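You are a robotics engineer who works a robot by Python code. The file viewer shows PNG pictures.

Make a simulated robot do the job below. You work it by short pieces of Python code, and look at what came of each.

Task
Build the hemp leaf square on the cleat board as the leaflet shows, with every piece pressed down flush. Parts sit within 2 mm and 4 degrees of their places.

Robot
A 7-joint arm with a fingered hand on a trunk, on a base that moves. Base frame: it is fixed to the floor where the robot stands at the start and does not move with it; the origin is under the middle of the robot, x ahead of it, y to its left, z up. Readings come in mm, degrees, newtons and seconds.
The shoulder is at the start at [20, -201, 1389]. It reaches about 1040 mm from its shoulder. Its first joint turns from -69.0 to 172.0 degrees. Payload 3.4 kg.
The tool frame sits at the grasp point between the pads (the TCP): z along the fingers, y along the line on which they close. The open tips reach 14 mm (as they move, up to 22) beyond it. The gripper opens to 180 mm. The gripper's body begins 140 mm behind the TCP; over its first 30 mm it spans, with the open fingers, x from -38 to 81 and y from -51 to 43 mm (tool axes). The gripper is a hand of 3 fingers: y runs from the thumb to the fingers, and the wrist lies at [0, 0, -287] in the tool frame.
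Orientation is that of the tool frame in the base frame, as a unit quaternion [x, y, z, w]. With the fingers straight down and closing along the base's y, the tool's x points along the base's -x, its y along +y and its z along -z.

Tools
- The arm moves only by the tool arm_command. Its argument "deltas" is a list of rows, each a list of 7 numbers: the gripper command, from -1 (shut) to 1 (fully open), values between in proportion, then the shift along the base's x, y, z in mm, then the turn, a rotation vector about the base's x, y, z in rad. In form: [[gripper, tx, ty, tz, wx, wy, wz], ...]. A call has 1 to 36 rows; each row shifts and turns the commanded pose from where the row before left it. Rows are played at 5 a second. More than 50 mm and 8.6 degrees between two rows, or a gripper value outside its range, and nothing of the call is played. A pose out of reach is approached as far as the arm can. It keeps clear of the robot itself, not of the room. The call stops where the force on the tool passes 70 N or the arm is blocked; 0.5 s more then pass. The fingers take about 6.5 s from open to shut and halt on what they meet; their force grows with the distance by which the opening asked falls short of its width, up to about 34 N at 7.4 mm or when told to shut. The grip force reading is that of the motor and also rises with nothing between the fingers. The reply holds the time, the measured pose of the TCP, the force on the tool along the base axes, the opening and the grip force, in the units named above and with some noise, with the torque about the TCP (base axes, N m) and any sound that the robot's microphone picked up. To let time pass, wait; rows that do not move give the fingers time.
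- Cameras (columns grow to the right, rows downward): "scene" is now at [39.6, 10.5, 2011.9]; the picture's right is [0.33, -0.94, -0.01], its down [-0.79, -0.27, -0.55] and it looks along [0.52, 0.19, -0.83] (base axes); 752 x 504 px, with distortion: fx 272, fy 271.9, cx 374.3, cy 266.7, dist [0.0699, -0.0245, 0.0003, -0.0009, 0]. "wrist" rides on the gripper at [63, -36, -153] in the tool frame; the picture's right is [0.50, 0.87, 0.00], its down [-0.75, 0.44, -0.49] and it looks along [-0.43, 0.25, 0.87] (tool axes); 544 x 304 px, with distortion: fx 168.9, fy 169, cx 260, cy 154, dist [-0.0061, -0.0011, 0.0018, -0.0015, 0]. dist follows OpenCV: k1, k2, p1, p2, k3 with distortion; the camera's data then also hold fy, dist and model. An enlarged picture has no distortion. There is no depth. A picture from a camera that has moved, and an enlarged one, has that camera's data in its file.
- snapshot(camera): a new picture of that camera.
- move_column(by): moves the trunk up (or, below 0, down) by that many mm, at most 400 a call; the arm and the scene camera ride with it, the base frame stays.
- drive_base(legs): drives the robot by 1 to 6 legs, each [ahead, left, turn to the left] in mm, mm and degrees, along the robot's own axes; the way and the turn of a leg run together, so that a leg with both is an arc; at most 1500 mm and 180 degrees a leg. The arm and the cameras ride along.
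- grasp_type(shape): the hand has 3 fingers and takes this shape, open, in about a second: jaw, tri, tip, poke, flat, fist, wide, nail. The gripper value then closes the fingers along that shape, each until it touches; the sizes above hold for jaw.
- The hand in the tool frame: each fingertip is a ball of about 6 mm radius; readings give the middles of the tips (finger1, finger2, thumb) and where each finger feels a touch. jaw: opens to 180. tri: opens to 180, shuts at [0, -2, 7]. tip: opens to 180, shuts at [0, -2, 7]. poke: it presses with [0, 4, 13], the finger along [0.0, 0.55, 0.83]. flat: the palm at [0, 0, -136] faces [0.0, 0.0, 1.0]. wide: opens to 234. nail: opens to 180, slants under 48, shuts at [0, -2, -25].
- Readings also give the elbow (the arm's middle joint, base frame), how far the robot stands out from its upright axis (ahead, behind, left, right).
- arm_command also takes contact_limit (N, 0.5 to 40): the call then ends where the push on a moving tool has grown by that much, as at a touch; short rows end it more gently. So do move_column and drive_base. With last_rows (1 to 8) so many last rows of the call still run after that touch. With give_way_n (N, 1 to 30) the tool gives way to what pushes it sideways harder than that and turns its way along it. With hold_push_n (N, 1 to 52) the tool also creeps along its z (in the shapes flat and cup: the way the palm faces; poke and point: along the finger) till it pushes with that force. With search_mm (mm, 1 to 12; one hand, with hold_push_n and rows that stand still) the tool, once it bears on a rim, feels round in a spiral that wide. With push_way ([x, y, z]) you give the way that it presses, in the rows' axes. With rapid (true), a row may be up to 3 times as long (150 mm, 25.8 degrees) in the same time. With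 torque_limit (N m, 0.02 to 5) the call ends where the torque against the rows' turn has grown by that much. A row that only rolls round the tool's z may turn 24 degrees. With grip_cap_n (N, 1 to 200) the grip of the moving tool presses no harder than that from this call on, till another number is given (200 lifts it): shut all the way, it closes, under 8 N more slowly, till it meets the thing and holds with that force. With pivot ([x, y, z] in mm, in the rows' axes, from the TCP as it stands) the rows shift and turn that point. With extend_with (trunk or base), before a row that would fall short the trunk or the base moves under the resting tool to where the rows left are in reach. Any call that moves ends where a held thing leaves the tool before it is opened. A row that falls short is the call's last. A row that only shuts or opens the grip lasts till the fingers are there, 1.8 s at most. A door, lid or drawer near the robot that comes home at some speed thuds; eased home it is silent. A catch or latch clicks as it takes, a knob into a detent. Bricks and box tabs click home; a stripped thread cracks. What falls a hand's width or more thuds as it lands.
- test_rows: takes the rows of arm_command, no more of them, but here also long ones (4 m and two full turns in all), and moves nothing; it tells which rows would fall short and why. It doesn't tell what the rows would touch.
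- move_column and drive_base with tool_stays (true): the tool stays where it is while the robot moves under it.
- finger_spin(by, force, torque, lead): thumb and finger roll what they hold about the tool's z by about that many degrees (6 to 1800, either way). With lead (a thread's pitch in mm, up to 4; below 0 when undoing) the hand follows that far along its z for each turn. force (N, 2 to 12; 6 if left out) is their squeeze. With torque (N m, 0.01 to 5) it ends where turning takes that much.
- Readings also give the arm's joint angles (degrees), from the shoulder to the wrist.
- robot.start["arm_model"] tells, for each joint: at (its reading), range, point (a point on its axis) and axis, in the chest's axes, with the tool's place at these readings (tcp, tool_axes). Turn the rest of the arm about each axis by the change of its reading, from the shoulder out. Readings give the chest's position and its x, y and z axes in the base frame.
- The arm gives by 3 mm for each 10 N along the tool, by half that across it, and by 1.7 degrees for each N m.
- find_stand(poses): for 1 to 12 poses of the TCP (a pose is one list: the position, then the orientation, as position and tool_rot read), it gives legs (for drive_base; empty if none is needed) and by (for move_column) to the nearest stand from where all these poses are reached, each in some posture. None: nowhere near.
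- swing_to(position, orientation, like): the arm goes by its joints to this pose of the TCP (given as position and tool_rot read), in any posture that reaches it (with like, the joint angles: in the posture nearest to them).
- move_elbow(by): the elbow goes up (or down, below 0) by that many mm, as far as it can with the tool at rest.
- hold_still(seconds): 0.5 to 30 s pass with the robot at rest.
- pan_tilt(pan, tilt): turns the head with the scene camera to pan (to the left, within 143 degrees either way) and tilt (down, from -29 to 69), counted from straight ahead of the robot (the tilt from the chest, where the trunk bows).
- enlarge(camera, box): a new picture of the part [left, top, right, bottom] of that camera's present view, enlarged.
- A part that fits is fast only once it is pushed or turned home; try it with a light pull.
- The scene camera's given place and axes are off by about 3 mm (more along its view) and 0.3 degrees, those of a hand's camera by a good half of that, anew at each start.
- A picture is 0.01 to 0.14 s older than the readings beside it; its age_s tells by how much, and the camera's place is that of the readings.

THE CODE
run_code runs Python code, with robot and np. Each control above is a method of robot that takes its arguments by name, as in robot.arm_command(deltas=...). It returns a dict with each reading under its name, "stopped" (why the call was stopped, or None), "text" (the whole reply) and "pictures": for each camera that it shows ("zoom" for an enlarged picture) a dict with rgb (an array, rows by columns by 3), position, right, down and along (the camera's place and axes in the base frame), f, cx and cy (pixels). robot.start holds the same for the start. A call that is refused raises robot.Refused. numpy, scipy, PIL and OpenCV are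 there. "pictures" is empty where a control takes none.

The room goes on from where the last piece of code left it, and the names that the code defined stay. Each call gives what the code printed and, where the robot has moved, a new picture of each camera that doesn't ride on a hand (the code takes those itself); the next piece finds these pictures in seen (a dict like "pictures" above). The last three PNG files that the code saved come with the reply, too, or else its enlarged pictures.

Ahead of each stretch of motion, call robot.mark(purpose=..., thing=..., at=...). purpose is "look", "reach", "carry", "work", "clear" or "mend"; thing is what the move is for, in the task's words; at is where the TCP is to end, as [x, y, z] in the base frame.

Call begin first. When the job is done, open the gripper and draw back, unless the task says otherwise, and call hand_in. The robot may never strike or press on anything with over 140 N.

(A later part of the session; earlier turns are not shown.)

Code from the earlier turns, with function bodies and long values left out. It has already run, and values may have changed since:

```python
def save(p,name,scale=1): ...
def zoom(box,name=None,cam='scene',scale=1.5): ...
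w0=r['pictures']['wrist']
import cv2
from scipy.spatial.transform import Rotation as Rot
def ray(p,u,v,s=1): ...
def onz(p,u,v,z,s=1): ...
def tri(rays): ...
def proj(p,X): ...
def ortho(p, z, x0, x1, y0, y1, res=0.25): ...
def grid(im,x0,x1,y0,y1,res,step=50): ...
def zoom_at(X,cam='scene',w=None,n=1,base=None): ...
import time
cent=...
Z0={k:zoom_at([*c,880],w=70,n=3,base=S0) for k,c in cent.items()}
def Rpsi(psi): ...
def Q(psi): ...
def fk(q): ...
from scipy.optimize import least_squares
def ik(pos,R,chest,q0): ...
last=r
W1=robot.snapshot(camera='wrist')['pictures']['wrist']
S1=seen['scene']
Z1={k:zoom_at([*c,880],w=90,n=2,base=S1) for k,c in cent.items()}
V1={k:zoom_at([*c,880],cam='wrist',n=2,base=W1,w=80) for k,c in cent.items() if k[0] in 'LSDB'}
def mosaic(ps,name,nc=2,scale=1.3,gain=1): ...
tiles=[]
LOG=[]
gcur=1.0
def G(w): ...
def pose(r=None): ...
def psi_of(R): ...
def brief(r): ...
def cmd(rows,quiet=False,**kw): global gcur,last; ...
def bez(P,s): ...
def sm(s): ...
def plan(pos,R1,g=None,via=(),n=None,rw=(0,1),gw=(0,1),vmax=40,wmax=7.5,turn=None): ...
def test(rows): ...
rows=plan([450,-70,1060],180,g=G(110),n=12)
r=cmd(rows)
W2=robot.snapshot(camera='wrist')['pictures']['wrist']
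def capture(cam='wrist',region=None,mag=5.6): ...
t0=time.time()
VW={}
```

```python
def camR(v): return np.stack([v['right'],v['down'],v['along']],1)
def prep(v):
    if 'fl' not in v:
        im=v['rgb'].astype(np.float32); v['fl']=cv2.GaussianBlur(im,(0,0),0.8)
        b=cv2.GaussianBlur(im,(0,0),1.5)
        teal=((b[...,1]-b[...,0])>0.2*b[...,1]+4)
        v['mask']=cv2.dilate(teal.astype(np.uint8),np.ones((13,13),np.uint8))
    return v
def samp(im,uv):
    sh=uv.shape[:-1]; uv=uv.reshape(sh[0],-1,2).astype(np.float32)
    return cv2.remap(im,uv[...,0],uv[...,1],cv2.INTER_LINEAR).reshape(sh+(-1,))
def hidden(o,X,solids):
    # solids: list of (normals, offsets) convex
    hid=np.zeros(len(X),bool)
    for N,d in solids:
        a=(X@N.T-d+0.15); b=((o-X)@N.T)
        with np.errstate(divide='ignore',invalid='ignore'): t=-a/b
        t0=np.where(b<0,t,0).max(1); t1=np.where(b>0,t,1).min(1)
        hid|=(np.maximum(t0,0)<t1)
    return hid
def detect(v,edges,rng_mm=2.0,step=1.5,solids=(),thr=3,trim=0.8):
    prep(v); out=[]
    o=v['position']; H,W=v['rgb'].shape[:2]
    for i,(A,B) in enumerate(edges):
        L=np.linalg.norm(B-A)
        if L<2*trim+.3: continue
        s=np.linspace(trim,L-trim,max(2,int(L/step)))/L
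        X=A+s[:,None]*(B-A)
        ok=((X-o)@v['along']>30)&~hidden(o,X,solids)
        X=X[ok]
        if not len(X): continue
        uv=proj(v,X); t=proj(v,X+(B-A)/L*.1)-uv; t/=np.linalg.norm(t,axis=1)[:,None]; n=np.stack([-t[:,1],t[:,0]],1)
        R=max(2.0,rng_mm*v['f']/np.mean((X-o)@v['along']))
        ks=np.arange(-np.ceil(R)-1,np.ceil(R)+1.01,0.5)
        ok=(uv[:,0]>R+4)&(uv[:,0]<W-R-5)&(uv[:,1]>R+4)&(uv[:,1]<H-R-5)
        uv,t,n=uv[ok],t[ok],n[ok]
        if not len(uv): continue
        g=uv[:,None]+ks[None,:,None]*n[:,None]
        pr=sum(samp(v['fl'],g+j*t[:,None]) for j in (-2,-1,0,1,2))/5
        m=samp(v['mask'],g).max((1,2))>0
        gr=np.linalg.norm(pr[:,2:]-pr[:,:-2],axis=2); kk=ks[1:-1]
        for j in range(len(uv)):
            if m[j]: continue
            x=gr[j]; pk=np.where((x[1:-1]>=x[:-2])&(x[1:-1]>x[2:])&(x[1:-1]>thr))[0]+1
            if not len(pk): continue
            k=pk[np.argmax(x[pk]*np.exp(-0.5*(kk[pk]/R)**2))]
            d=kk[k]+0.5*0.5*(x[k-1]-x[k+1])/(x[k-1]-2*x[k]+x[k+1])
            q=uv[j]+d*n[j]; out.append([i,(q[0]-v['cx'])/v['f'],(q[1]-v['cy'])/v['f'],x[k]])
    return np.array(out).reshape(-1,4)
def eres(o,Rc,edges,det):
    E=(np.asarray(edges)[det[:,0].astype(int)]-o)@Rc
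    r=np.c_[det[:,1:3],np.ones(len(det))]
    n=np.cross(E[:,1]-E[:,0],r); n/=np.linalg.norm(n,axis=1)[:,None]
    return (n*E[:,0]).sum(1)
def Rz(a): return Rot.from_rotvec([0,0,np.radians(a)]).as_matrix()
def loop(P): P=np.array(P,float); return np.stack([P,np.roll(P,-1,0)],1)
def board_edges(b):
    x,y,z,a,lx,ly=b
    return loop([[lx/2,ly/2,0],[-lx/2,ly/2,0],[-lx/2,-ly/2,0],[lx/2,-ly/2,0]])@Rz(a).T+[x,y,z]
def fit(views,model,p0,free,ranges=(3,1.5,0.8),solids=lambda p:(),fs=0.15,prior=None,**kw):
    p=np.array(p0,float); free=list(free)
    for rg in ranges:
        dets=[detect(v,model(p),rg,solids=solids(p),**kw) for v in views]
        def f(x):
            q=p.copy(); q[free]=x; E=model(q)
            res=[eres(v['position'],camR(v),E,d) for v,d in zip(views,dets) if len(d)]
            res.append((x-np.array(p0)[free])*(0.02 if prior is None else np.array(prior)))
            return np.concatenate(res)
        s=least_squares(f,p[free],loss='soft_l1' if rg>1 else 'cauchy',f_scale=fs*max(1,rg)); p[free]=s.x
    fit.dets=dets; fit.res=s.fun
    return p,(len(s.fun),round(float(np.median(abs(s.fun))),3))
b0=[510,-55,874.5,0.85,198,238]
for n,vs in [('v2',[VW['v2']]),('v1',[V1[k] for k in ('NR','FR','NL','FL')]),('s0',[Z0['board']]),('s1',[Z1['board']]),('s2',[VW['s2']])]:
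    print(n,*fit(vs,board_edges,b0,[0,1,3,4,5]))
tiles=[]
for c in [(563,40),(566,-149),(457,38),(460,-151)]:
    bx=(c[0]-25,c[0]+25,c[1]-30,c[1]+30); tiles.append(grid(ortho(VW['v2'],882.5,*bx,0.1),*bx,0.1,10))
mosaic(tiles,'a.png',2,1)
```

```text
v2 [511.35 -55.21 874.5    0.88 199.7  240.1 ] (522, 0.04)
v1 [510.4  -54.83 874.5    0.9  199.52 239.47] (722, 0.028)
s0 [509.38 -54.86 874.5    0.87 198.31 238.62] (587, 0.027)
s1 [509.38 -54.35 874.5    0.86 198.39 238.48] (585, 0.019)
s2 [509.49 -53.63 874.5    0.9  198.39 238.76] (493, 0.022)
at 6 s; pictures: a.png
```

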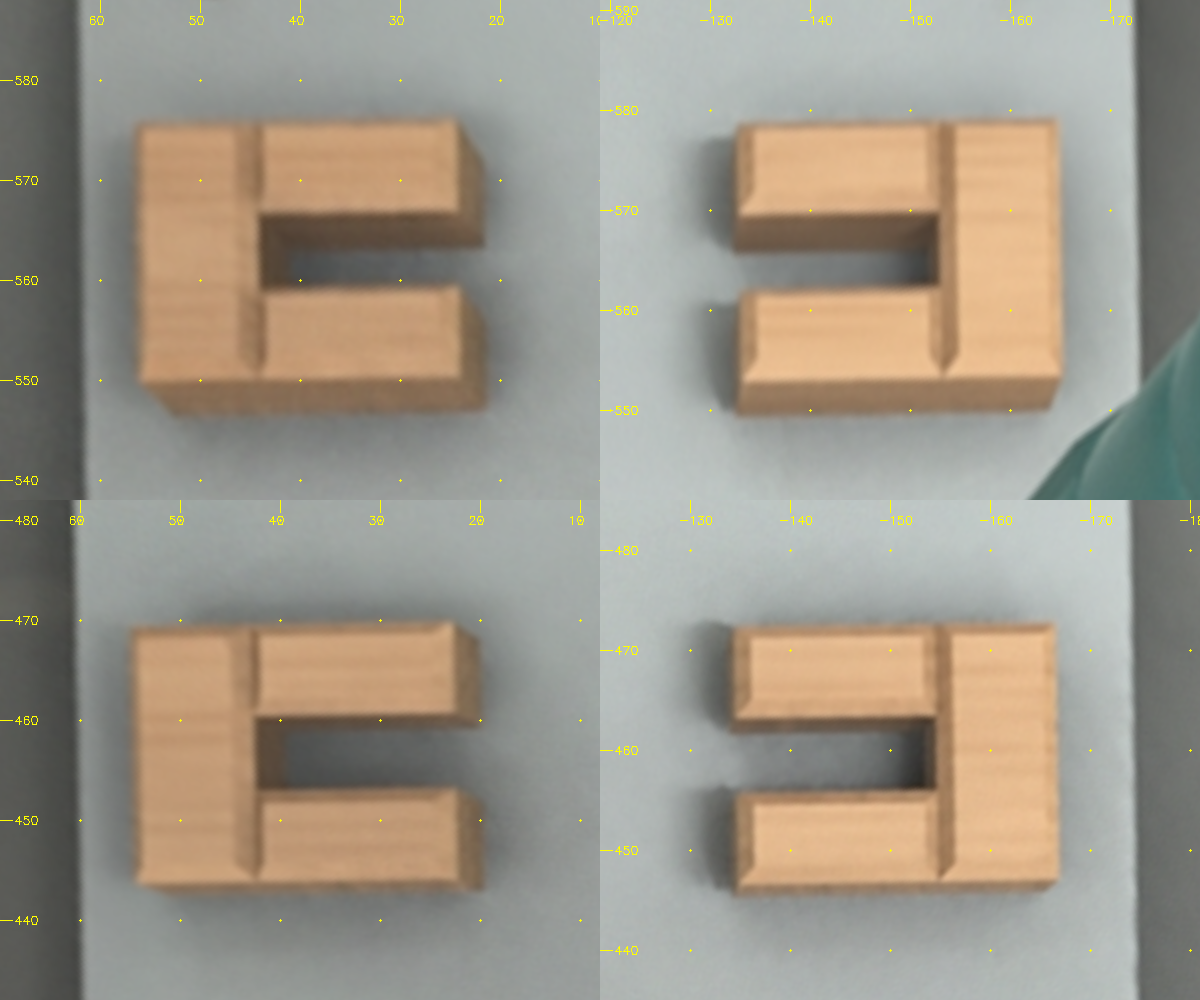

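```python
def prism(poly,z0,z1):
    poly=np.array(poly,float)
    T=np.c_[poly,np.full(len(poly),z1)];Bm=np.c_[poly,np.full(len(poly),z0)]
    E=np.concatenate([loop(T),loop(Bm),np.stack([T,Bm],1)])
    e=np.roll(poly,-1,0)-poly; n=np.c_[e[:,1],-e[:,0]]; n/=np.linalg.norm(n,axis=1)[:,None]
    if (n[0]@(poly[0]-poly.mean(0)))<0: n=-n
    N=np.vstack([np.c_[n,np.zeros(len(n))],[0,0,1],[0,0,-1]]); d=np.r_[(n*poly).sum(1),z1,-z0]
    return E,[(N,d)]
def rect(x0,x1,t): return [[x0,-t/2],[x1,-t/2],[x1,t/2],[x0,t/2]]
# local frame: origin at middle of top face, x along the piece, z up
def shape(kind,d):
    L,t,h=d[:3]
    if kind in 'AB':
        pit,nw,nd=d[3:6]; a,b=pit/2-nw/2,pit/2+nw/2
        if kind=='A': prof=[(-L/2,0),(-b,0),(-b,-nd),(-a,-nd),(-a,0),(a,0),(a,-nd),(b,-nd),(b,0),(L/2,0),(L/2,-h),(-L/2,-h)]
        else: prof=[(-L/2,-h),(-b,-h),(-b,nd-h),(-a,nd-h),(-a,-h),(a,-h),(a,nd-h),(b,nd-h),(b,-h),(L/2,-h),(L/2,0),(-L/2,0)]
        F=np.array([[x,-t/2,z] for x,z in prof]);K=np.array([[x,t/2,z] for x,z in prof])
        E=np.concatenate([loop(F),loop(K),np.stack([F,K],1)])
        S=prism(rect(-L/2,-b,t),-h,0)[1]+prism(rect(-a,a,t),-h,0)[1]+prism(rect(b,L/2,t),-h,0)[1]+(prism(rect(-L/2,L/2,t),-h,-nd)[1] if kind=='A' else prism(rect(-L/2,L/2,t),nd-h,0)[1])
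        return E,S
    a,b1,b2=d[3:6]   # +x end bevel length a ; -x end bevels b1 (+y side), b2 (-y side)
    return prism([[L/2,0],[L/2-a,t/2],[-L/2+b1,t/2],[-L/2,0],[-L/2+b2,-t/2],[L/2-a,-t/2]],-h,0)
def Rpose(p): return Rz(p[3])@Rot.from_rotvec(np.radians([p[4],p[5],0])).as_matrix()
def placed(kind,p):
    E,S=shape(kind,p[6:]); R=Rpose(p); c=np.array(p[:3])
    return E@R.T+c,[(N@R.T,d+N@R.T@c) for N,d in S]
DIM={'A':[196,6.4,24,106,6.6,12],'B':[196,6.4,24,106,6.6,12],'D':[139,6.4,24,3.2,3.2,3.2],'L':[72,6.4,24,7.7,1.8,1.8],'S':[39,6.4,24,3.2,2.1,2.1]}
def fitpiece(views,kind,p0,free,others=(),**kw):
    return fit(views,lambda p:placed(kind,p)[0],p0,free,solids=lambda p:placed(kind,p)[1]+list(others),**kw)
def overlay(v,E,S=(),pad=40,scale=2,pts=None,gain=1,box=None):
    E=np.asarray(E); uv=proj(v,E.reshape(-1,3) if box is None else box); H,W=v['rgb'].shape[:2]
    x0,y0=np.maximum(uv.min(0)-pad,0).astype(int); x1,y1=np.minimum(uv.max(0)+pad,[W,H]).astype(int)
    im=cv2.resize(np.clip(v['rgb'][y0:y1,x0:x1]*float(gain),0,255).astype(np.uint8),None,fx=scale,fy=scale,interpolation=cv2.INTER_CUBIC)
    for A,B in E:
        n=max(2,int(np.linalg.norm(np.diff(proj(v,np.array([A,B])),axis=0))*scale/7))
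        X=A+np.linspace(0,1,n)[:,None]*(B-A); X=X[~hidden(v['position'],X,S)]
        if len(X):
            for q in (proj(v,X)-[x0,y0]+.5)*scale-.5: cv2.circle(im,(int(q[0]*16),int(q[1]*16)),10,(0,0,255),-1,cv2.LINE_AA,4)
    return im
P={'A1':[487,221,885.5,-3.7],'A2':[723,352,885.5,81.5],'B1':[463,103.5,885.5,5.2],'B2':[538,149.5,885.5,1.8],'D':[631,-185,885.5,39.8],'L1':[675,10,885.5,70],'L2':[560,-358.5,885.5,162],'L3':[427,-308,885.5,-2.5],'L4':[403,-351,885.5,20.5],'S1':[456.5,-224,885.5,227],'S2':[394.5,-278.5,885.5,-7.5]}
for k in P: P[k]=np.array(P[k]+[0,0]+DIM[k[0]],float)
for k in P:
    for nm,vs in [('s',[Z1[k]]),('w1',[V1[k]] if k in V1 else None),('w2',[VW['v2']])]:
        if vs is None: continue
        p0=P[k].copy(); p0[2]=888
        if nm=='s': p0[:2]-=(p0[:2]-vs[0]['position'][:2])*2.5/1130
        p,q=fitpiece(vs,k[0],p0,[0,1,3],ranges=(3,2))
        p,q=fitpiece(vs,k[0],p,[0,1,3,6,7,8],ranges=(2,1,0.8)); print(k,nm,p[[0,1,3,6,7,8]],q)
```

```text
A1 s [485.85 221.23  -3.96 194.71   7.27   0.17] (613, 0.019)
A1 w2 [487.77 220.58  -3.89 195.26   7.3   23.22] (398, 0.036)
A2 s [722.5  350.9   81.3  194.93   7.16  23.15] (509, 0.041)
A2 w2 [725.62 351.36  81.32 195.43   7.29  23.19] (491, 0.049)
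B1 s [460.82 103.32   5.24 194.32   7.13  22.92] (470, 0.025)
B1 w1 [461.34 101.78   5.24 195.2    7.24  23.33] (370, 0.024)
B1 w2 [462.44 102.37   5.28 195.76   7.2   23.38] (385, 0.023)
B2 s [534.29 149.09   1.62 192.52   7.17   0.01] (561, 0.016)
B2 w1 [536.02 147.76   1.71 195.77   7.24  23.31] (409, 0.025)
B2 w2 [537.31 148.27   1.65 195.58   7.24  23.33] (487, 0.022)
D s [ 629.1  -182.73   39.71  138.67    6.98   22.44] (344, 0.033)
D w1 [ 630.81 -185.28   39.71  138.87    6.9    -0.  ] (382, 0.036)
D w2 [ 631.67 -184.78   39.69  138.86    7.06   22.48] (249, 0.024)
L1 s [671.99  10.82  70.57  71.01   7.    22.46] (185, 0.033)
L1 w1 [673.31   8.49  70.69  70.64   6.95  22.6 ] (183, 0.044)
L1 w2 [674.52   8.8   70.7   70.54   7.05  22.44] (167, 0.035)
L2 s [ 557.49 -355.83  161.02   70.72    6.63   23.16] (145, 0.042)
L2 w1 [ 559.6  -359.    161.01   70.57    6.69   24.17] (208, 0.069)
L2 w2 [ 560.  -358.5  162.    72.     6.4   24. ] (6, 0.0)
L3 s [ 426.64 -305.57   -2.98   71.2     6.58   27.79] (212, 0.087)
L3 w1 [ 427.06 -308.36   -2.97   70.22    6.72    0.  ] (194, 0.031)
L3 w2 [ 428.22 -307.94   -2.83   72.08    6.16   28.25] (127, 0.048)
L4 s [ 401.95 -348.42   20.96   71.04    6.73   22.95] (194, 0.036)
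L4 w1 [ 402.88 -351.17   21.06   70.16    6.19   -0.01] (194, 0.051)
L4 w2 [ 408.13 -355.73   39.55   72.42   10.01   18.56] (25, 0.035)
S1 s [ 454.84 -222.2   229.04   38.3     6.58   22.77] (135, 0.052)
S1 w1 [ 455.83 -225.22  229.31   37.98    6.47   22.47] (142, 0.083)
S1 w2 [ 456.67 -224.27  229.07   38.33    6.51   22.82] (136, 0.037)
S2 s [ 393.29 -276.41   -8.86   38.2     6.51   23.  ] (128, 0.053)
S2 w1 [ 393.93 -279.13   -8.77   37.57    6.79   22.88] (139, 0.045)
S2 w2 [ 395.56 -277.78  -13.47   38.67    6.26   31.21] (52, 0.078)
at 6 s; pictures: none, as the robot has not moved
```

```python
P['A1'][:4]=[487.77,220.58,888,-3.89];P['A2'][:4]=[725.6,351.4,888,81.32];P['B1'][:4]=[462.44,102.37,888,5.28];P['B2'][:4]=[537.3,148.3,888,1.65]
P['D'][:4]=[631.67,-184.8,887.3,39.7];P['L1'][:4]=[674.5,8.8,887.3,70.7];P['L2'][:4]=[560.5,-359,887.3,161];P['L3'][:4]=[428,-308.3,887.3,-2.97];P['L4'][:4]=[403.8,-351.2,887.3,21];P['S1'][:4]=[456.67,-224.5,887.3,229.1];P['S2'][:4]=[394.8,-279,887.3,-8.8]
DIM={'A':[195.2,7.2,23.2,106,7.3,11.5],'B':[195.2,7.2,23.2,106,7.3,11.5],'D':[138.8,7,22.5,3.5,3.5,3.5],'L':[70.8,7,22.5,8.4,1.9,1.9],'S':[38.3,7,22.5,3.5,2.3,2.3]}
for k in P: P[k][6:]=DIM[k[0]]
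rows=plan([487.6,223.7,925],176.1,g=G(40),via=[[480,190,1020]],n=14); test(rows)
r=cmd(rows); print(r['text'])
VW['v3']=capture(); save(VW['v3'],'a.png',0.7)
```

```text
every row is in reach
fingertips at the last pose, as now bent (base frame): [[436.0, 257.0, 916.0], [542.0, 250.0, 917.0], [483.0, 162.0, 916.0]]
t 9.8 pos [486.8 222.5 923.6] psi 176.33 tilt [-0.01 -0.23] F [0.0, -0.4, -0.9] T [-0.01, 0.0, -0.02] w 41.5 gf 0.0 stop None
t: 9.8
position: [486.8, 222.5, 923.6]
tool_rot: [0.032, 0.999, -0.002, 0.0]
force: [0.0, -0.4, -0.9]
wrist_torque: [-0.01, 0.0, -0.02]
width: 41.5
grasp_force: 0.0
shape: jaw
fingertips: [[23.3, 13.0, 6.8], [-22.9, 12.3, 7.1], [-0.3, -27.2, 7.1]]
joint angles: [50.4, 32.2, -79.7, 125.8, 55.8, -99.4, 1.4]
elbow: [377.0, -121.0, 1172.8]
joints allow a turn about the tool's z of: [180.0, -190.0]
trunk travel left (down, up): [-494.0, 48.0]
robot x, y, heading: [88.9, 257.7, 0.2]
stands out: [467.0, 271.0, 264.0, 454.0]
chest position: [93.3, 252.9, 1389.0]
chest axes: [[1.0, 0.0, -0.0038], [0.0, 1.0, 0.0033], [0.0038, -0.0033, 1.0]]
head pan, tilt: [19.3, 56.5]
at 10 s; pictures: scene, a.png
```

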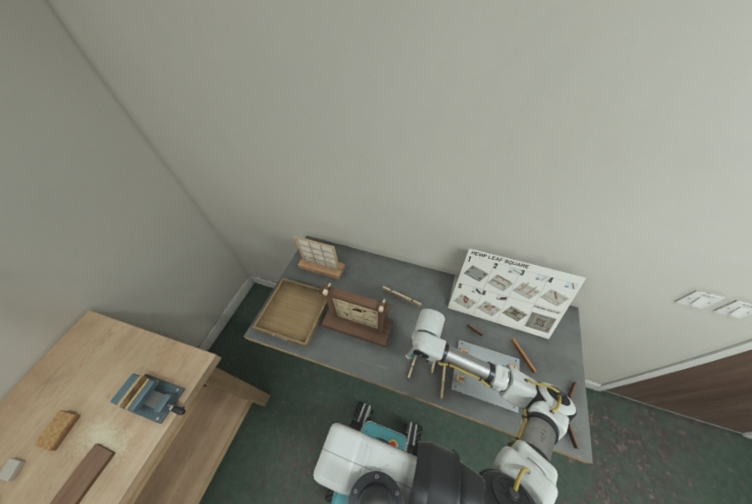

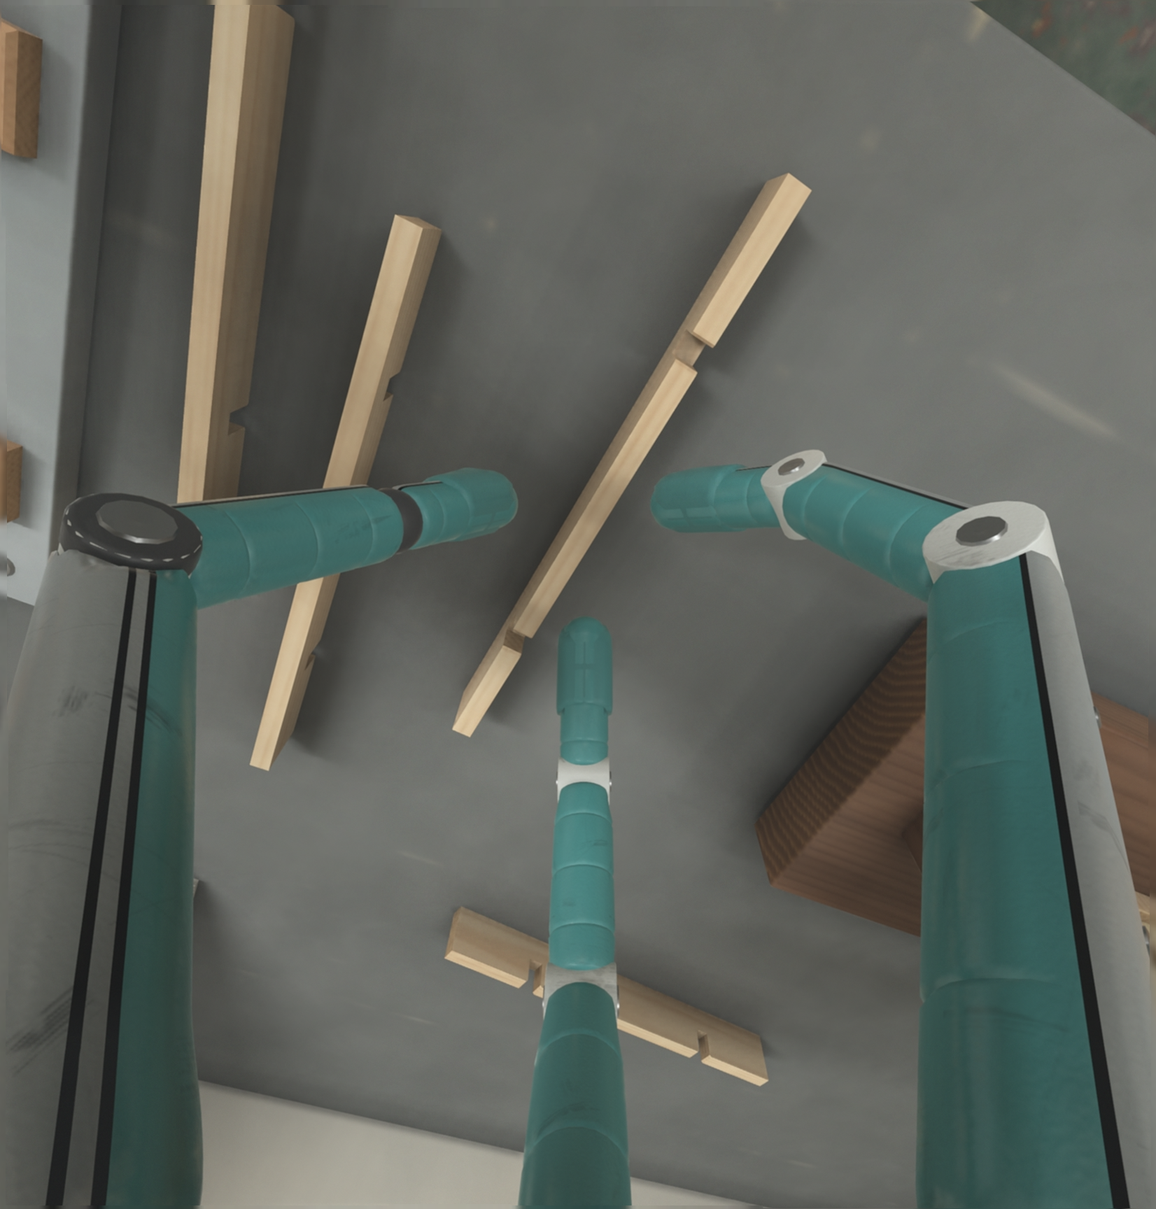

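```python
v=VW['v3']
for k in ('A1','B2','B1','A2'):
    p,q=fitpiece([v],k[0],P[k],[0,1,2,3],ranges=(3,2,1))
    p,q=fitpiece([v],k[0],p,[0,1,2,3,7,8,9,10,11],ranges=(2,1,0.6)); print(k,p,q)
    if k=='A1': pA1=p
    if k=='A2': pA2=p
    if k=='B1': pB1=p
E,S=placed('A',pA1)
pt,Rt=pose()
tips=np.array(last['fingertips'])@Rt.T+pt
def circ(v,c,r=6):
    d=c-v['position'];d/=np.linalg.norm(d);a=np.cross(d,[1,0,0]);a/=np.linalg.norm(a);b=np.cross(d,a)
    return loop([c+r*(np.cos(t)*a+np.sin(t)*b) for t in np.linspace(0,2*np.pi,25)[:-1]])
Et=np.concatenate([circ(v,c) for c in tips])
def loc(p,x): return np.atleast_2d(np.array(x,float))@Rpose(p).T+p[:3]
mosaic([overlay(v,Et,scale=2,pad=30),overlay(v,E,S,box=loc(pA1,[[-53,0,-3]]),pad=60,scale=6),overlay(v,*placed('A',pA2),box=loc(pA2,[[53,0,-8]]),pad=50,scale=7),overlay(v,*placed('B',pB1),box=loc(pB1,[[53,0,-16]]),pad=60,scale=6)],'a.png',2,0.9)
print((v['position']-pt)@Rt, Rt.T@camR(v))
```

```text
A1 [486.83 221.22 888.19  -3.88   0.     0.   195.2    7.11  23.26 105.36   7.25  12.75] (505, 0.026)
B2 [536.64 149.05 888.54   1.72   0.     0.   195.2    7.1   23.38 105.66   7.25  11.72] (409, 0.014)
B1 [461.74 103.86 890.12   5.34   0.     0.   195.2    7.03  23.22 104.89   7.23  11.57] (285, 0.006)
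A2 [724.01 351.6  888.71  81.27   0.     0.   195.2    7.17  23.33 105.65   7.24  11.74] (414, 0.031)
[  61.68  -36.94 -154.66] [[ 0.5  -0.75 -0.43]
 [ 0.87  0.44  0.25]
 [-0.   -0.49  0.87]]
at 10 s; pictures: a.png
```

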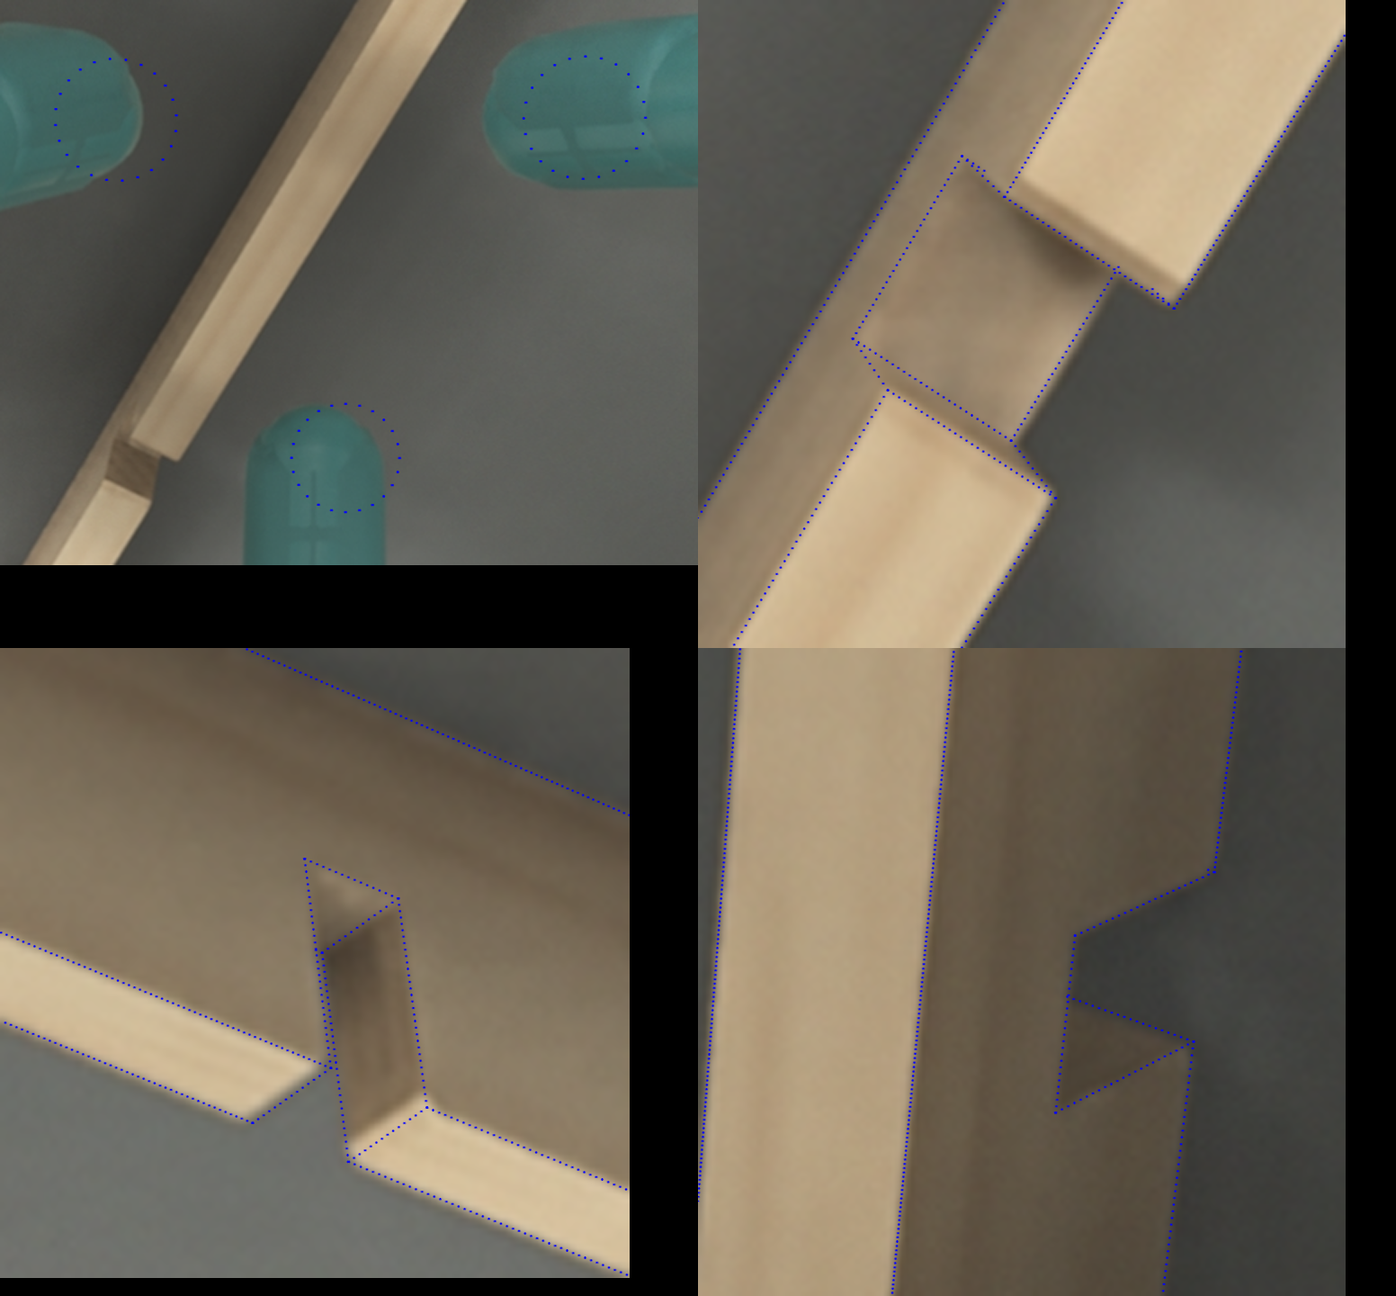

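```python
for n in ('v2','v3'):
    v=VW[n]; pt,Rt=pose(v['read']); print((v['position']-pt)@Rt, np.degrees(Rot.from_matrix(Rt.T@camR(v)).as_rotvec()), v['read']['width'], np.linalg.norm(np.array(v['read']['fingertips'])[:,:2],axis=1))
for v,rd in ((w0,robot.start),(W1,V1['pose'])):
    pt,Rt=pose(rd); print((v['position']-pt)@Rt, np.degrees(Rot.from_matrix(Rt.T@camR(v)).as_rotvec()))
lst=[(VW['v2'],VW['v2']['read']),(VW['v3'],VW['v3']['read']),(w0,robot.start),(W1,V1['pose'])]
CP=np.mean([(v['position']-pose(rd)[0])@pose(rd)[1] for v,rd in lst],0)
CR=Rot.from_matrix([pose(rd)[1].T@camR(v) for v,rd in lst]).mean().as_matrix()
def toolview(v,cp=None,cr=None):
    prep(v); w=dict(v); w['position']=np.array(CP if cp is None else cp); R=CR if cr is None else cr
    w['right'],w['down'],w['along']=R.T; return w
def tipfit(v,c,cp):
    w=toolview(v,cp); uv=proj(w,c)[0]; rad=6*w['f']/((c-cp)@w['along'])
    dirn=proj(w,c*[0.9,0.9,1]+[0,0,0.1*np.linalg.norm(c[:2])])[0]-uv; a0=np.arctan2(dirn[1],dirn[0])
    an=a0+np.radians(np.linspace(-45,45,31)); rs=np.arange(0.4*rad,1.7*rad,0.25)
    g=uv+rs[None,:,None]*np.stack([np.cos(an),np.sin(an)],1)[:,None]
    pr=samp(v['fl'],g); t=pr[...,1]-pr[...,0]; pts=[]
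    for j in range(len(an)):
        lv=(0.35*t[j,:10].mean()+0.65*t[j,-10:].mean()); k=np.where(t[j]>lv)[0].max(); pts.append(g[j,k])
    pts=np.array(pts); d=np.c_[(pts-[v['cx'],v['cy']])/v['f'],np.ones(len(pts))]; return d/np.linalg.norm(d,axis=1)[:,None]
cp=CP+3*CR[:,0]
data=[]
for n in ('v2','v3'):
    v=VW[n]; T=np.array(v['read']['fingertips']); rr=np.linalg.norm(T[:,:2],axis=1).mean()
    for a in (30,150,270):
        c=np.array([rr*np.cos(np.radians(a)),rr*np.sin(np.radians(a)),7.0]); data.append((c,tipfit(v,c,cp)))
def f(x): return np.concatenate([np.linalg.norm(np.cross(d@CR.T,c-x[:3]),axis=1)-x[3] for c,d in data])
s=least_squares(f,[*cp,6],loss='soft_l1',f_scale=0.2); print(s.x,CP,s.fun.reshape(6,-1).mean(1),s.fun.std())
```

```text
[  62.51  -38.7  -152.98] [-26.79 -15.41  58.57] 110.3 [61.35 61.64 61.1 ]
[  61.68  -36.94 -154.66] [-26.75 -15.36  58.6 ] 41.5 [26.68 25.99 27.2 ]
[  62.71  -35.7  -153.55] [-26.79 -15.6   58.56]
[  62.02  -37.58 -153.8 ] [-26.77 -15.44  58.6 ]
[  61.85  -32.26 -149.97    6.57] [  62.23  -37.23 -153.75] [-0.15 -0.05  0.27  0.14  0.05 -0.17] 0.1722762665494571
at 10 s; pictures: none, as the robot has not moved
```

```python
for i in range(3):
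    r=robot.hold_still(seconds=0.5); last=r
    w=robot.snapshot(camera='wrist')['pictures']['wrist']
    z=zoom_at(loc(pA1,[-53,0,0])[0],cam='wrist',base=w,w=200)
    p,q=fitpiece([z],'A',pA1,[0,1,3],ranges=(2,1))
    print(r['position'],r['tool_rot'],w['position'],w['along']*100,r['fingertips'],r['width'],r['joint angles'],r['chest position'],p[:4],q)
```

```text
[486.6, 222.7, 923.5] [0.032, 0.999, -0.002, 0.0] [ 422.7  190.2 1078.3] [ 44.04  21.63 -87.14] [[23.3, 13.0, 6.8], [-22.9, 12.3, 7.1], [-0.3, -27.2, 7.1]] 41.5 [50.4, 32.2, -79.7, 125.8, 55.8, -99.4, 1.5] [93.2, 253.0, 1389.0] [486.81 220.98 888.19  -3.91] (303, 0.05)
[486.6, 222.6, 923.6] [0.032, 0.999, -0.002, 0.0] [ 422.7  190.2 1078.4] [ 44.04  21.63 -87.14] [[23.3, 13.0, 6.8], [-22.9, 12.3, 7.1], [-0.3, -27.2, 7.1]] 41.5 [50.4, 32.2, -79.7, 125.8, 55.8, -99.4, 1.4] [93.2, 253.0, 1389.0] [486.78 221.04 888.19  -3.91] (303, 0.055)
[486.7, 222.6, 923.6] [0.032, 0.999, -0.002, 0.0] [ 422.8  190.2 1078.4] [ 44.05  21.62 -87.14] [[23.3, 13.0, 6.8], [-22.9, 12.3, 7.1], [-0.3, -27.2, 7.1]] 41.5 [50.4, 32.2, -79.7, 125.8, 55.8, -99.4, 1.4] [93.2, 253.0, 1389.0] [486.87 221.06 888.19  -3.91] (302, 0.052)
at 11 s; pictures: scene, 189_zoom.png, 192_zoom.png, 195_zoom.png
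```

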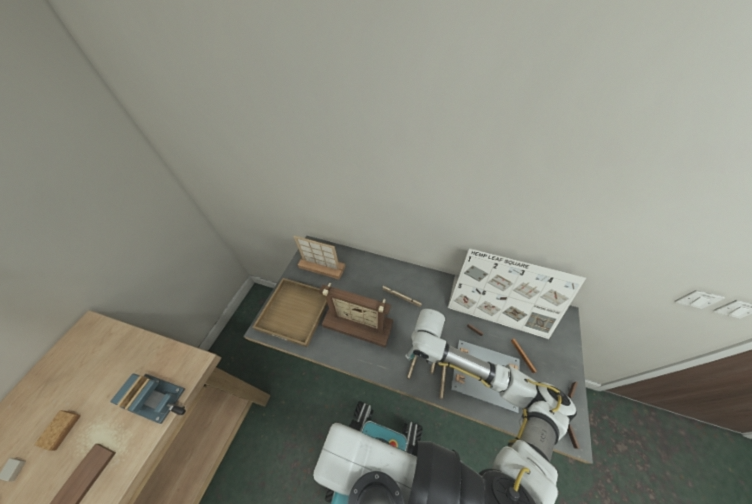

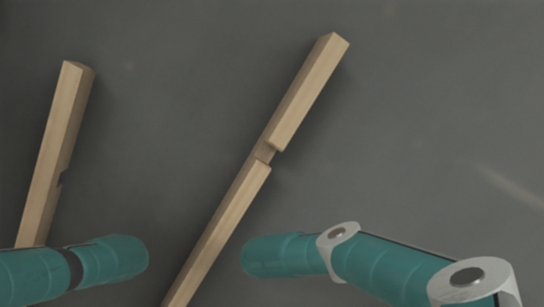

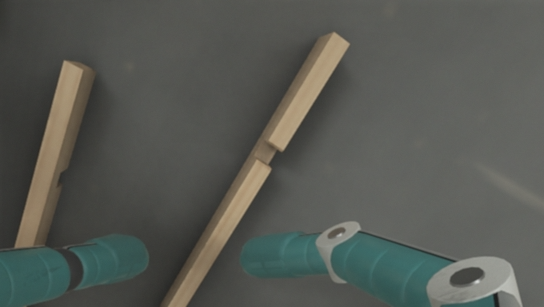

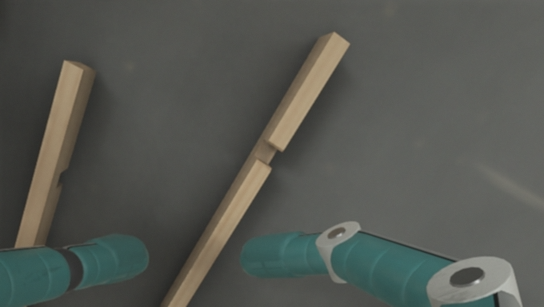

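```python
CPt=s.x[:3].copy(); CAL=np.r_[CR.T@(CPt-[63,-36,-153]),0,0,0]
def correct(v,cal=None):
    cal=CAL if cal is None else cal
    if 'raw' not in v: v['raw']={k:np.array(v[k],float) for k in ('position','right','down','along')}
    R=Rot.from_matrix(camR(v['raw'])).as_matrix()
    v['position']=v['raw']['position']+R@cal[:3]
    v['right'],v['down'],v['along']=(R@Rot.from_rotvec(np.radians(cal[3:6])).as_matrix()).T
    return v
def hand(v=None):
    if v is None: v=correct(dict(robot.snapshot(camera='wrist')['pictures']['wrist']))
    Rt=camR(v)@CR.T; return v['position']-Rt@CPt,Rt
def to_cmd(pos,R):
    # hand-frame target (camera-based world) -> target in the arm's own readings
    if np.isscalar(R): R=Rpsi(R)
    ph,Rh=hand(); pm,Rm=pose()
    return np.array(pos)-ph+pm, R@Rh.T@Rm, pm-ph
def hplan(pos,R,via=(),**kw):
    p,R1,off=to_cmd(pos,R); return plan(p,R1,via=[np.array(x)+off for x in via],**kw)
def hb():
    p,R=hand(); print('hand',p,'psi %.2f'%psi_of(R),'tilt',np.degrees(R[:2,2])); return p,R
for v in (VW['v2'],VW['v3'],*[x for k,x in V1.items() if k!='pose']): correct(v)
sh=VW['v3']['position']-VW['v3']['raw']['position']; print(sh)
for k in P: P[k][:3]+=sh
DIM['A']=[195.1,7.1,23.2,105.5,7.25,11.7];DIM['B']=list(DIM['A'])
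for k in P: P[k][6:]=DIM[k[0]]
P['A1'],q=fitpiece([VW['v3']],'A',P['A1'],[0,1,2,3]); print(P['A1'],q); hb()
YG=-3.2
def grasp_pose(p,flip,xoff=0,depth=7):
    R=Rpsi(p[3]+(180 if flip else 0)); c=loc(p,[xoff,0,0])[0]
    return c-R@[0,YG,7-depth],R
gp,gR=grasp_pose(P['A1'],True); print(gp)
cmd(hplan(gp,gR,g=G(30),n=6),contact_limit=6); hb()
VW['v4']=correct(capture(region=[190,30,340,220])); save(VW['v4'],'a.png')
p,q=fitpiece([VW['v4']],'A',P['A1'],[0,1,2,3]); print(p[:4],q); ph,Rh=hand(VW['v4']); print((p[:3]-ph)@Rh)
```

```text
[ 1.39  3.65 -3.05]
[488.28 224.79 885.55  -3.87   0.     0.   195.1    7.1   23.2  105.5    7.25  11.7 ] (494, 0.025)
hand [487.73 221.62 925.2 ] psi 176.34 tilt [-0.09 -0.18]
[488.49 227.98 885.55]
t 13.6 pos [487.4 230.  885. ] psi 175.87 tilt [ 0.23 -0.01] F [-0.3, 0.0, 0.4] T [-0.02, -0.01, 0.01] w 29.8 gf 0.1 stop None
hand [487.84 227.74 885.26] psi 175.82 tilt [0.18 0.08]
[487.16 224.4  884.3   -3.91] (482, 0.013)
[ 0.44 -3.38  0.95]
at 14 s; pictures: scene, a.png
```

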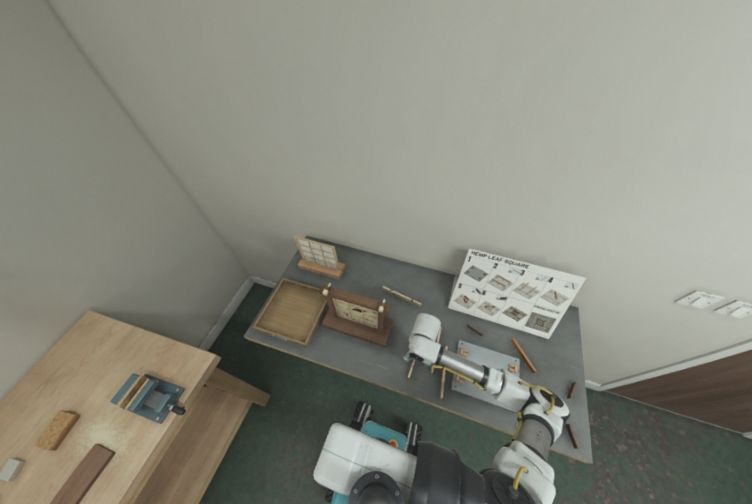

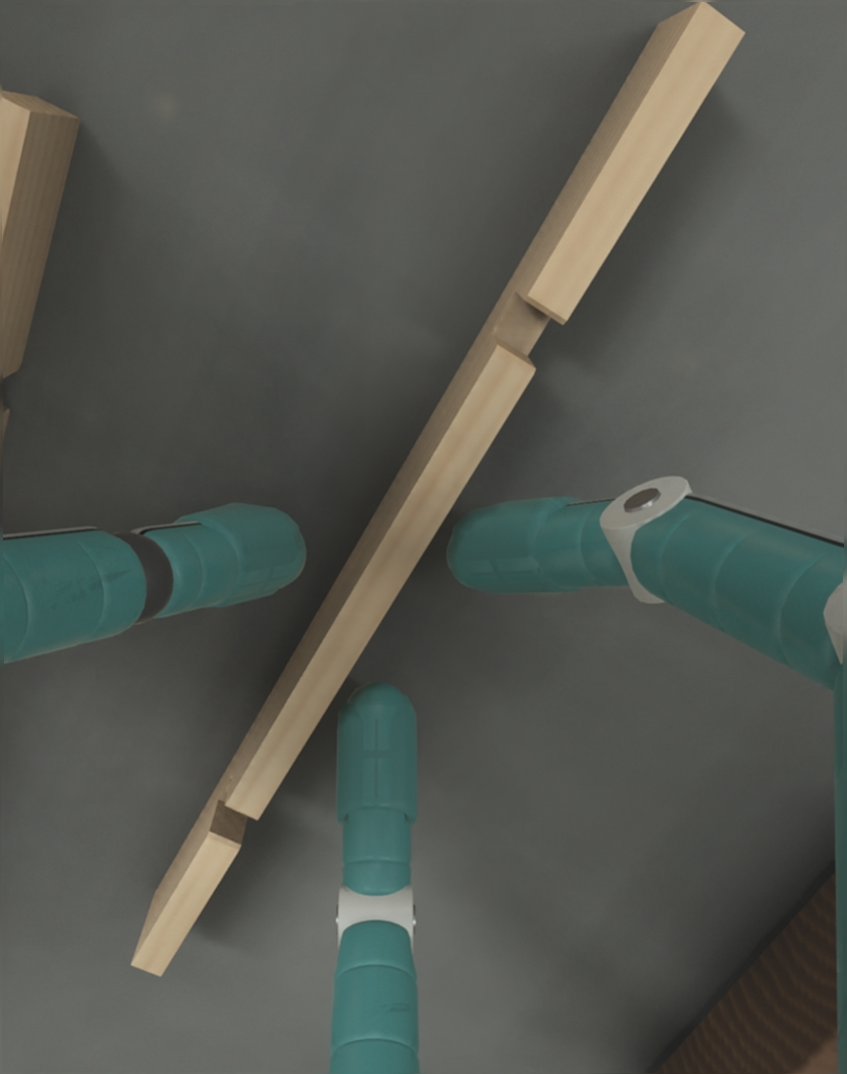

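```python
r=cmd([[G(20),0,0,0,0,0,0],[G(15),0,0,0,0,0,0],[-1,0,0,0,0,0,0]],grip_cap_n=20); print(r['text'])
REG=[180,15,350,230]
v=VW['v5']=correct(capture(region=REG))
p,q=fitpiece([v],'A',p,[0,1,2,3,4,5]); print(p[:6],q); ph,Rh=hand(v); print((p[:3]-ph)@Rh)
save({'rgb':overlay(v,*placed('A',p),scale=1.2)},'a.png')
```

```text
t 15.1 pos [487.6 229.9 884.8] psi 175.87 tilt [ 0.23 -0.01] F [-0.3, 0.3, 0.7] T [0.04, -0.01, 0.0] w 15.0 gf 20.1 stop None
t: 15.1
position: [487.6, 229.9, 884.8]
tool_rot: [0.036, 0.999, 0.0, 0.002]
force: [-0.3, 0.3, 0.7]
mean force: [0.07, 0.0, 0.21]
wrist_torque: [0.04, -0.01, 0.0]
width: 15.0
grasp_force: 20.1
shape: jaw
fingertips: [[3.7, 5.0, 3.8], [-3.6, 5.2, 4.7], [-0.1, -9.5, 4.9]]
touch: [-, -, [0.1, -5.4, 4.4]]
joint angles: [47.8, 31.1, -82.2, 121.7, 51.1, -95.6, 0.3]
elbow: [368.0, -113.5, 1159.9]
joints allow a turn about the tool's z of: [190.0, -200.0]
trunk travel left (down, up): [-494.0, 48.0]
robot x, y, heading: [88.9, 257.7, 0.2]
stands out: [459.0, 271.0, 264.0, 445.0]
chest position: [93.2, 253.1, 1389.0]
chest axes: [[1.0, 0.0, -0.0038], [0.0001, 1.0, 0.0032], [0.0038, -0.0032, 1.0]]
head pan, tilt: [19.3, 56.5]
[487.24 224.77 886.09  -4.65   1.42  -0.34] (446, 0.015)
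[ 0.51 -2.84 -0.98]
at 15 s; pictures: scene, a.png
```

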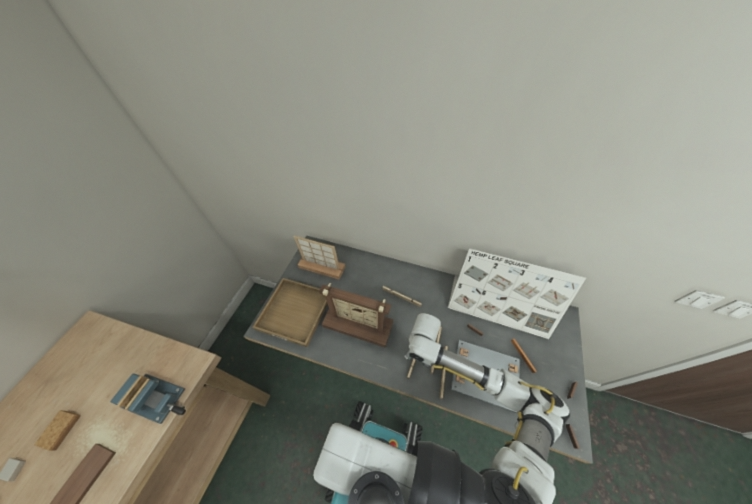

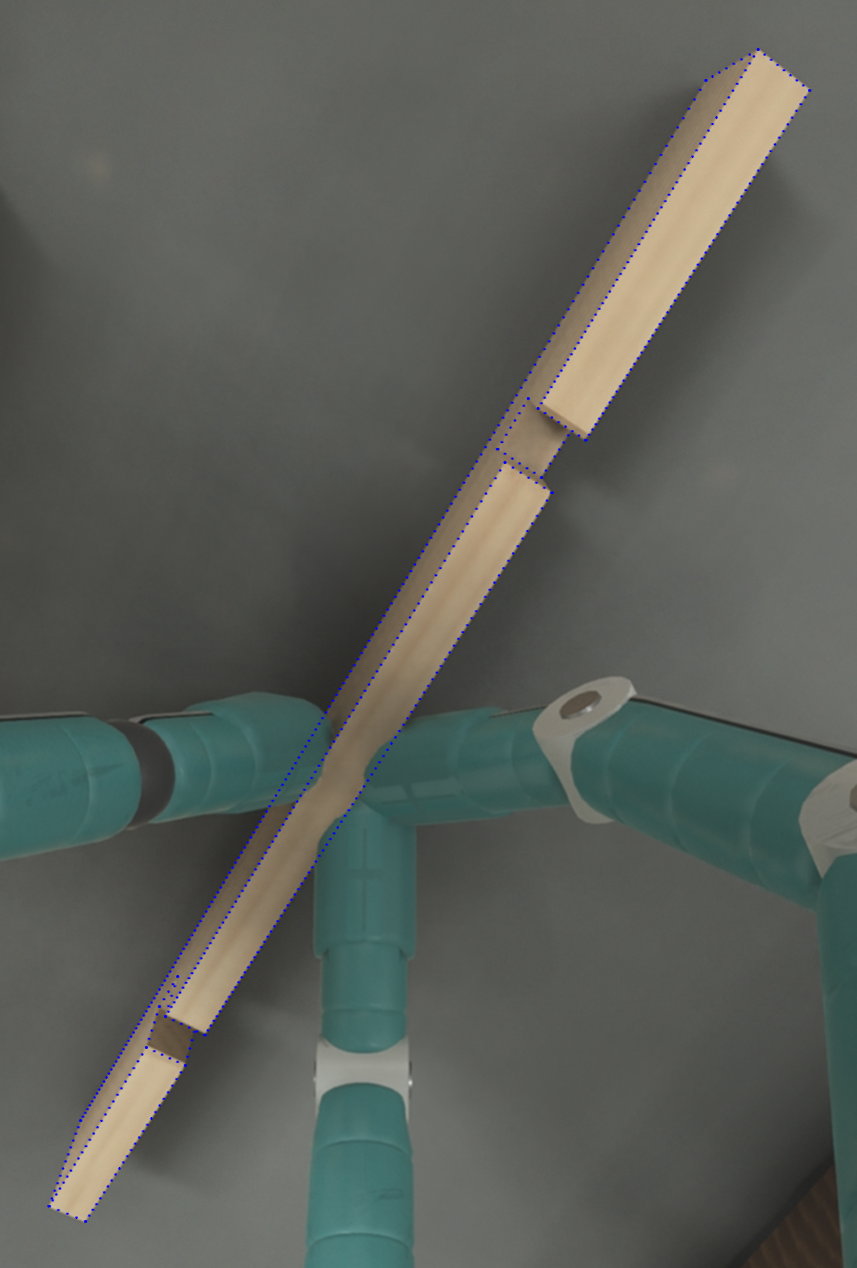

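```python
def inhand(v,p):
    ph,Rh=hand(v); return (p[:3]-ph)@Rh, Rh.T@Rpose(p)
def from_hand(ph,Rh,ih,dims):
    R=Rh@ih[1]; a=np.degrees(np.arctan2(R[1,0],R[0,0])); rv=np.degrees(Rot.from_matrix(Rz(-a)@R).as_rotvec())
    return np.r_[ph+Rh@ih[0],a,rv[:2],dims]
def hand_for(c,a,ih):
    Rh=Rz(a)@ih[1].T; return np.array(c)-Rh@ih[0],Rh
IH=inhand(v,p)
BD,q=fit([VW['v2']],board_edges,[512.7,-51.6,874.4,0.88,198,238],[0,1,3,4,5]); print(BD,q)
def bpt(x,y,z=0,b=None):
    b=BD if b is None else b; return Rz(b[3])@[x,y,z]+b[:3]
tp,tR=hand_for(bpt(-52.75,0,23.2+16),BD[3]-90,IH); print(tp,psi_of(tR))
robot.mark(purpose='carry',thing='first notched bar',at=[float(x) for x in tp-[0,0,16]])
ph,_=hand()
rows=hplan(tp,tR,via=[ph+[0,0,110],tp+[0,0,70]],rw=(0.18,0.92),n=20); print(len(rows)); test(rows)
```

```text
[511.46 -51.88 874.4    0.88 198.01 238.06] (516, 0.039)
[461.54 -53.13 912.55] 91.34064957285996
23
every row is in reach
fingertips at the last pose, as now bent (base frame): [[466.0, -47.0, 908.0], [466.0, -55.0, 908.0], [451.0, -52.0, 907.0]]
at 15 s; pictures: scene
```

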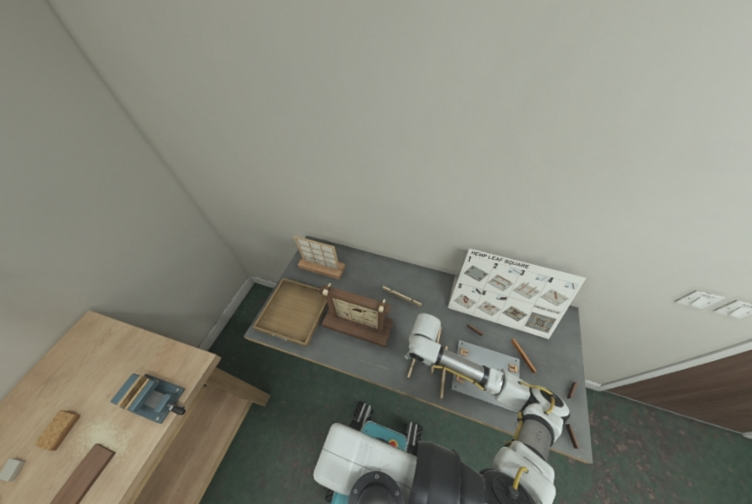

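```python
r=cmd(rows); print(r['fingertips'],r.get('touch'),r['joint angles'])
v=VW['v6']=correct(capture()); ph,Rh=hand(v)
p,q=fitpiece([v],'A',from_hand(ph,Rh,IH,DIM['A']),range(6)); print(p[:6],q)
print(IH[0],inhand(v,p)[0])
b,q=fit([v],board_edges,BD,[0,1,2,3],ranges=(4,2,1,0.6),solids=lambda b:placed('A',p)[1]); print(b,q)
save({'rgb':overlay(v,np.concatenate([placed('A',p)[0],board_edges(b)]),placed('A',p)[1],scale=1)},'a.png',0.8)
```

```text
t 19.3 pos [462.  -43.3 930.5] psi 96.89 tilt [-1.22  0.01] F [-0.3, -0.8, -0.1] T [-0.01, 0.01, 0.01] w 0.0 gf 2.9 stop stopped in row 19: the held thing left the tool; the commanded pose is now the measured one
[[5.0, 3.4, 8.4], [-5.7, 2.5, 7.5], [0.1, -7.2, 8.8]] None [34.1, 70.5, -60.2, 134.3, 62.2, -85.5, 53.4]
[455.54 -24.42 935.69 -86.14   8.97 -27.04] (86, 0.295)
[ 0.51 -2.84 -0.98] [21.43 -4.71 -4.76]
[511.76 -50.77 873.14   0.91 198.01 238.06] (455, 0.058)
at 20 s; pictures: scene, a.png
```

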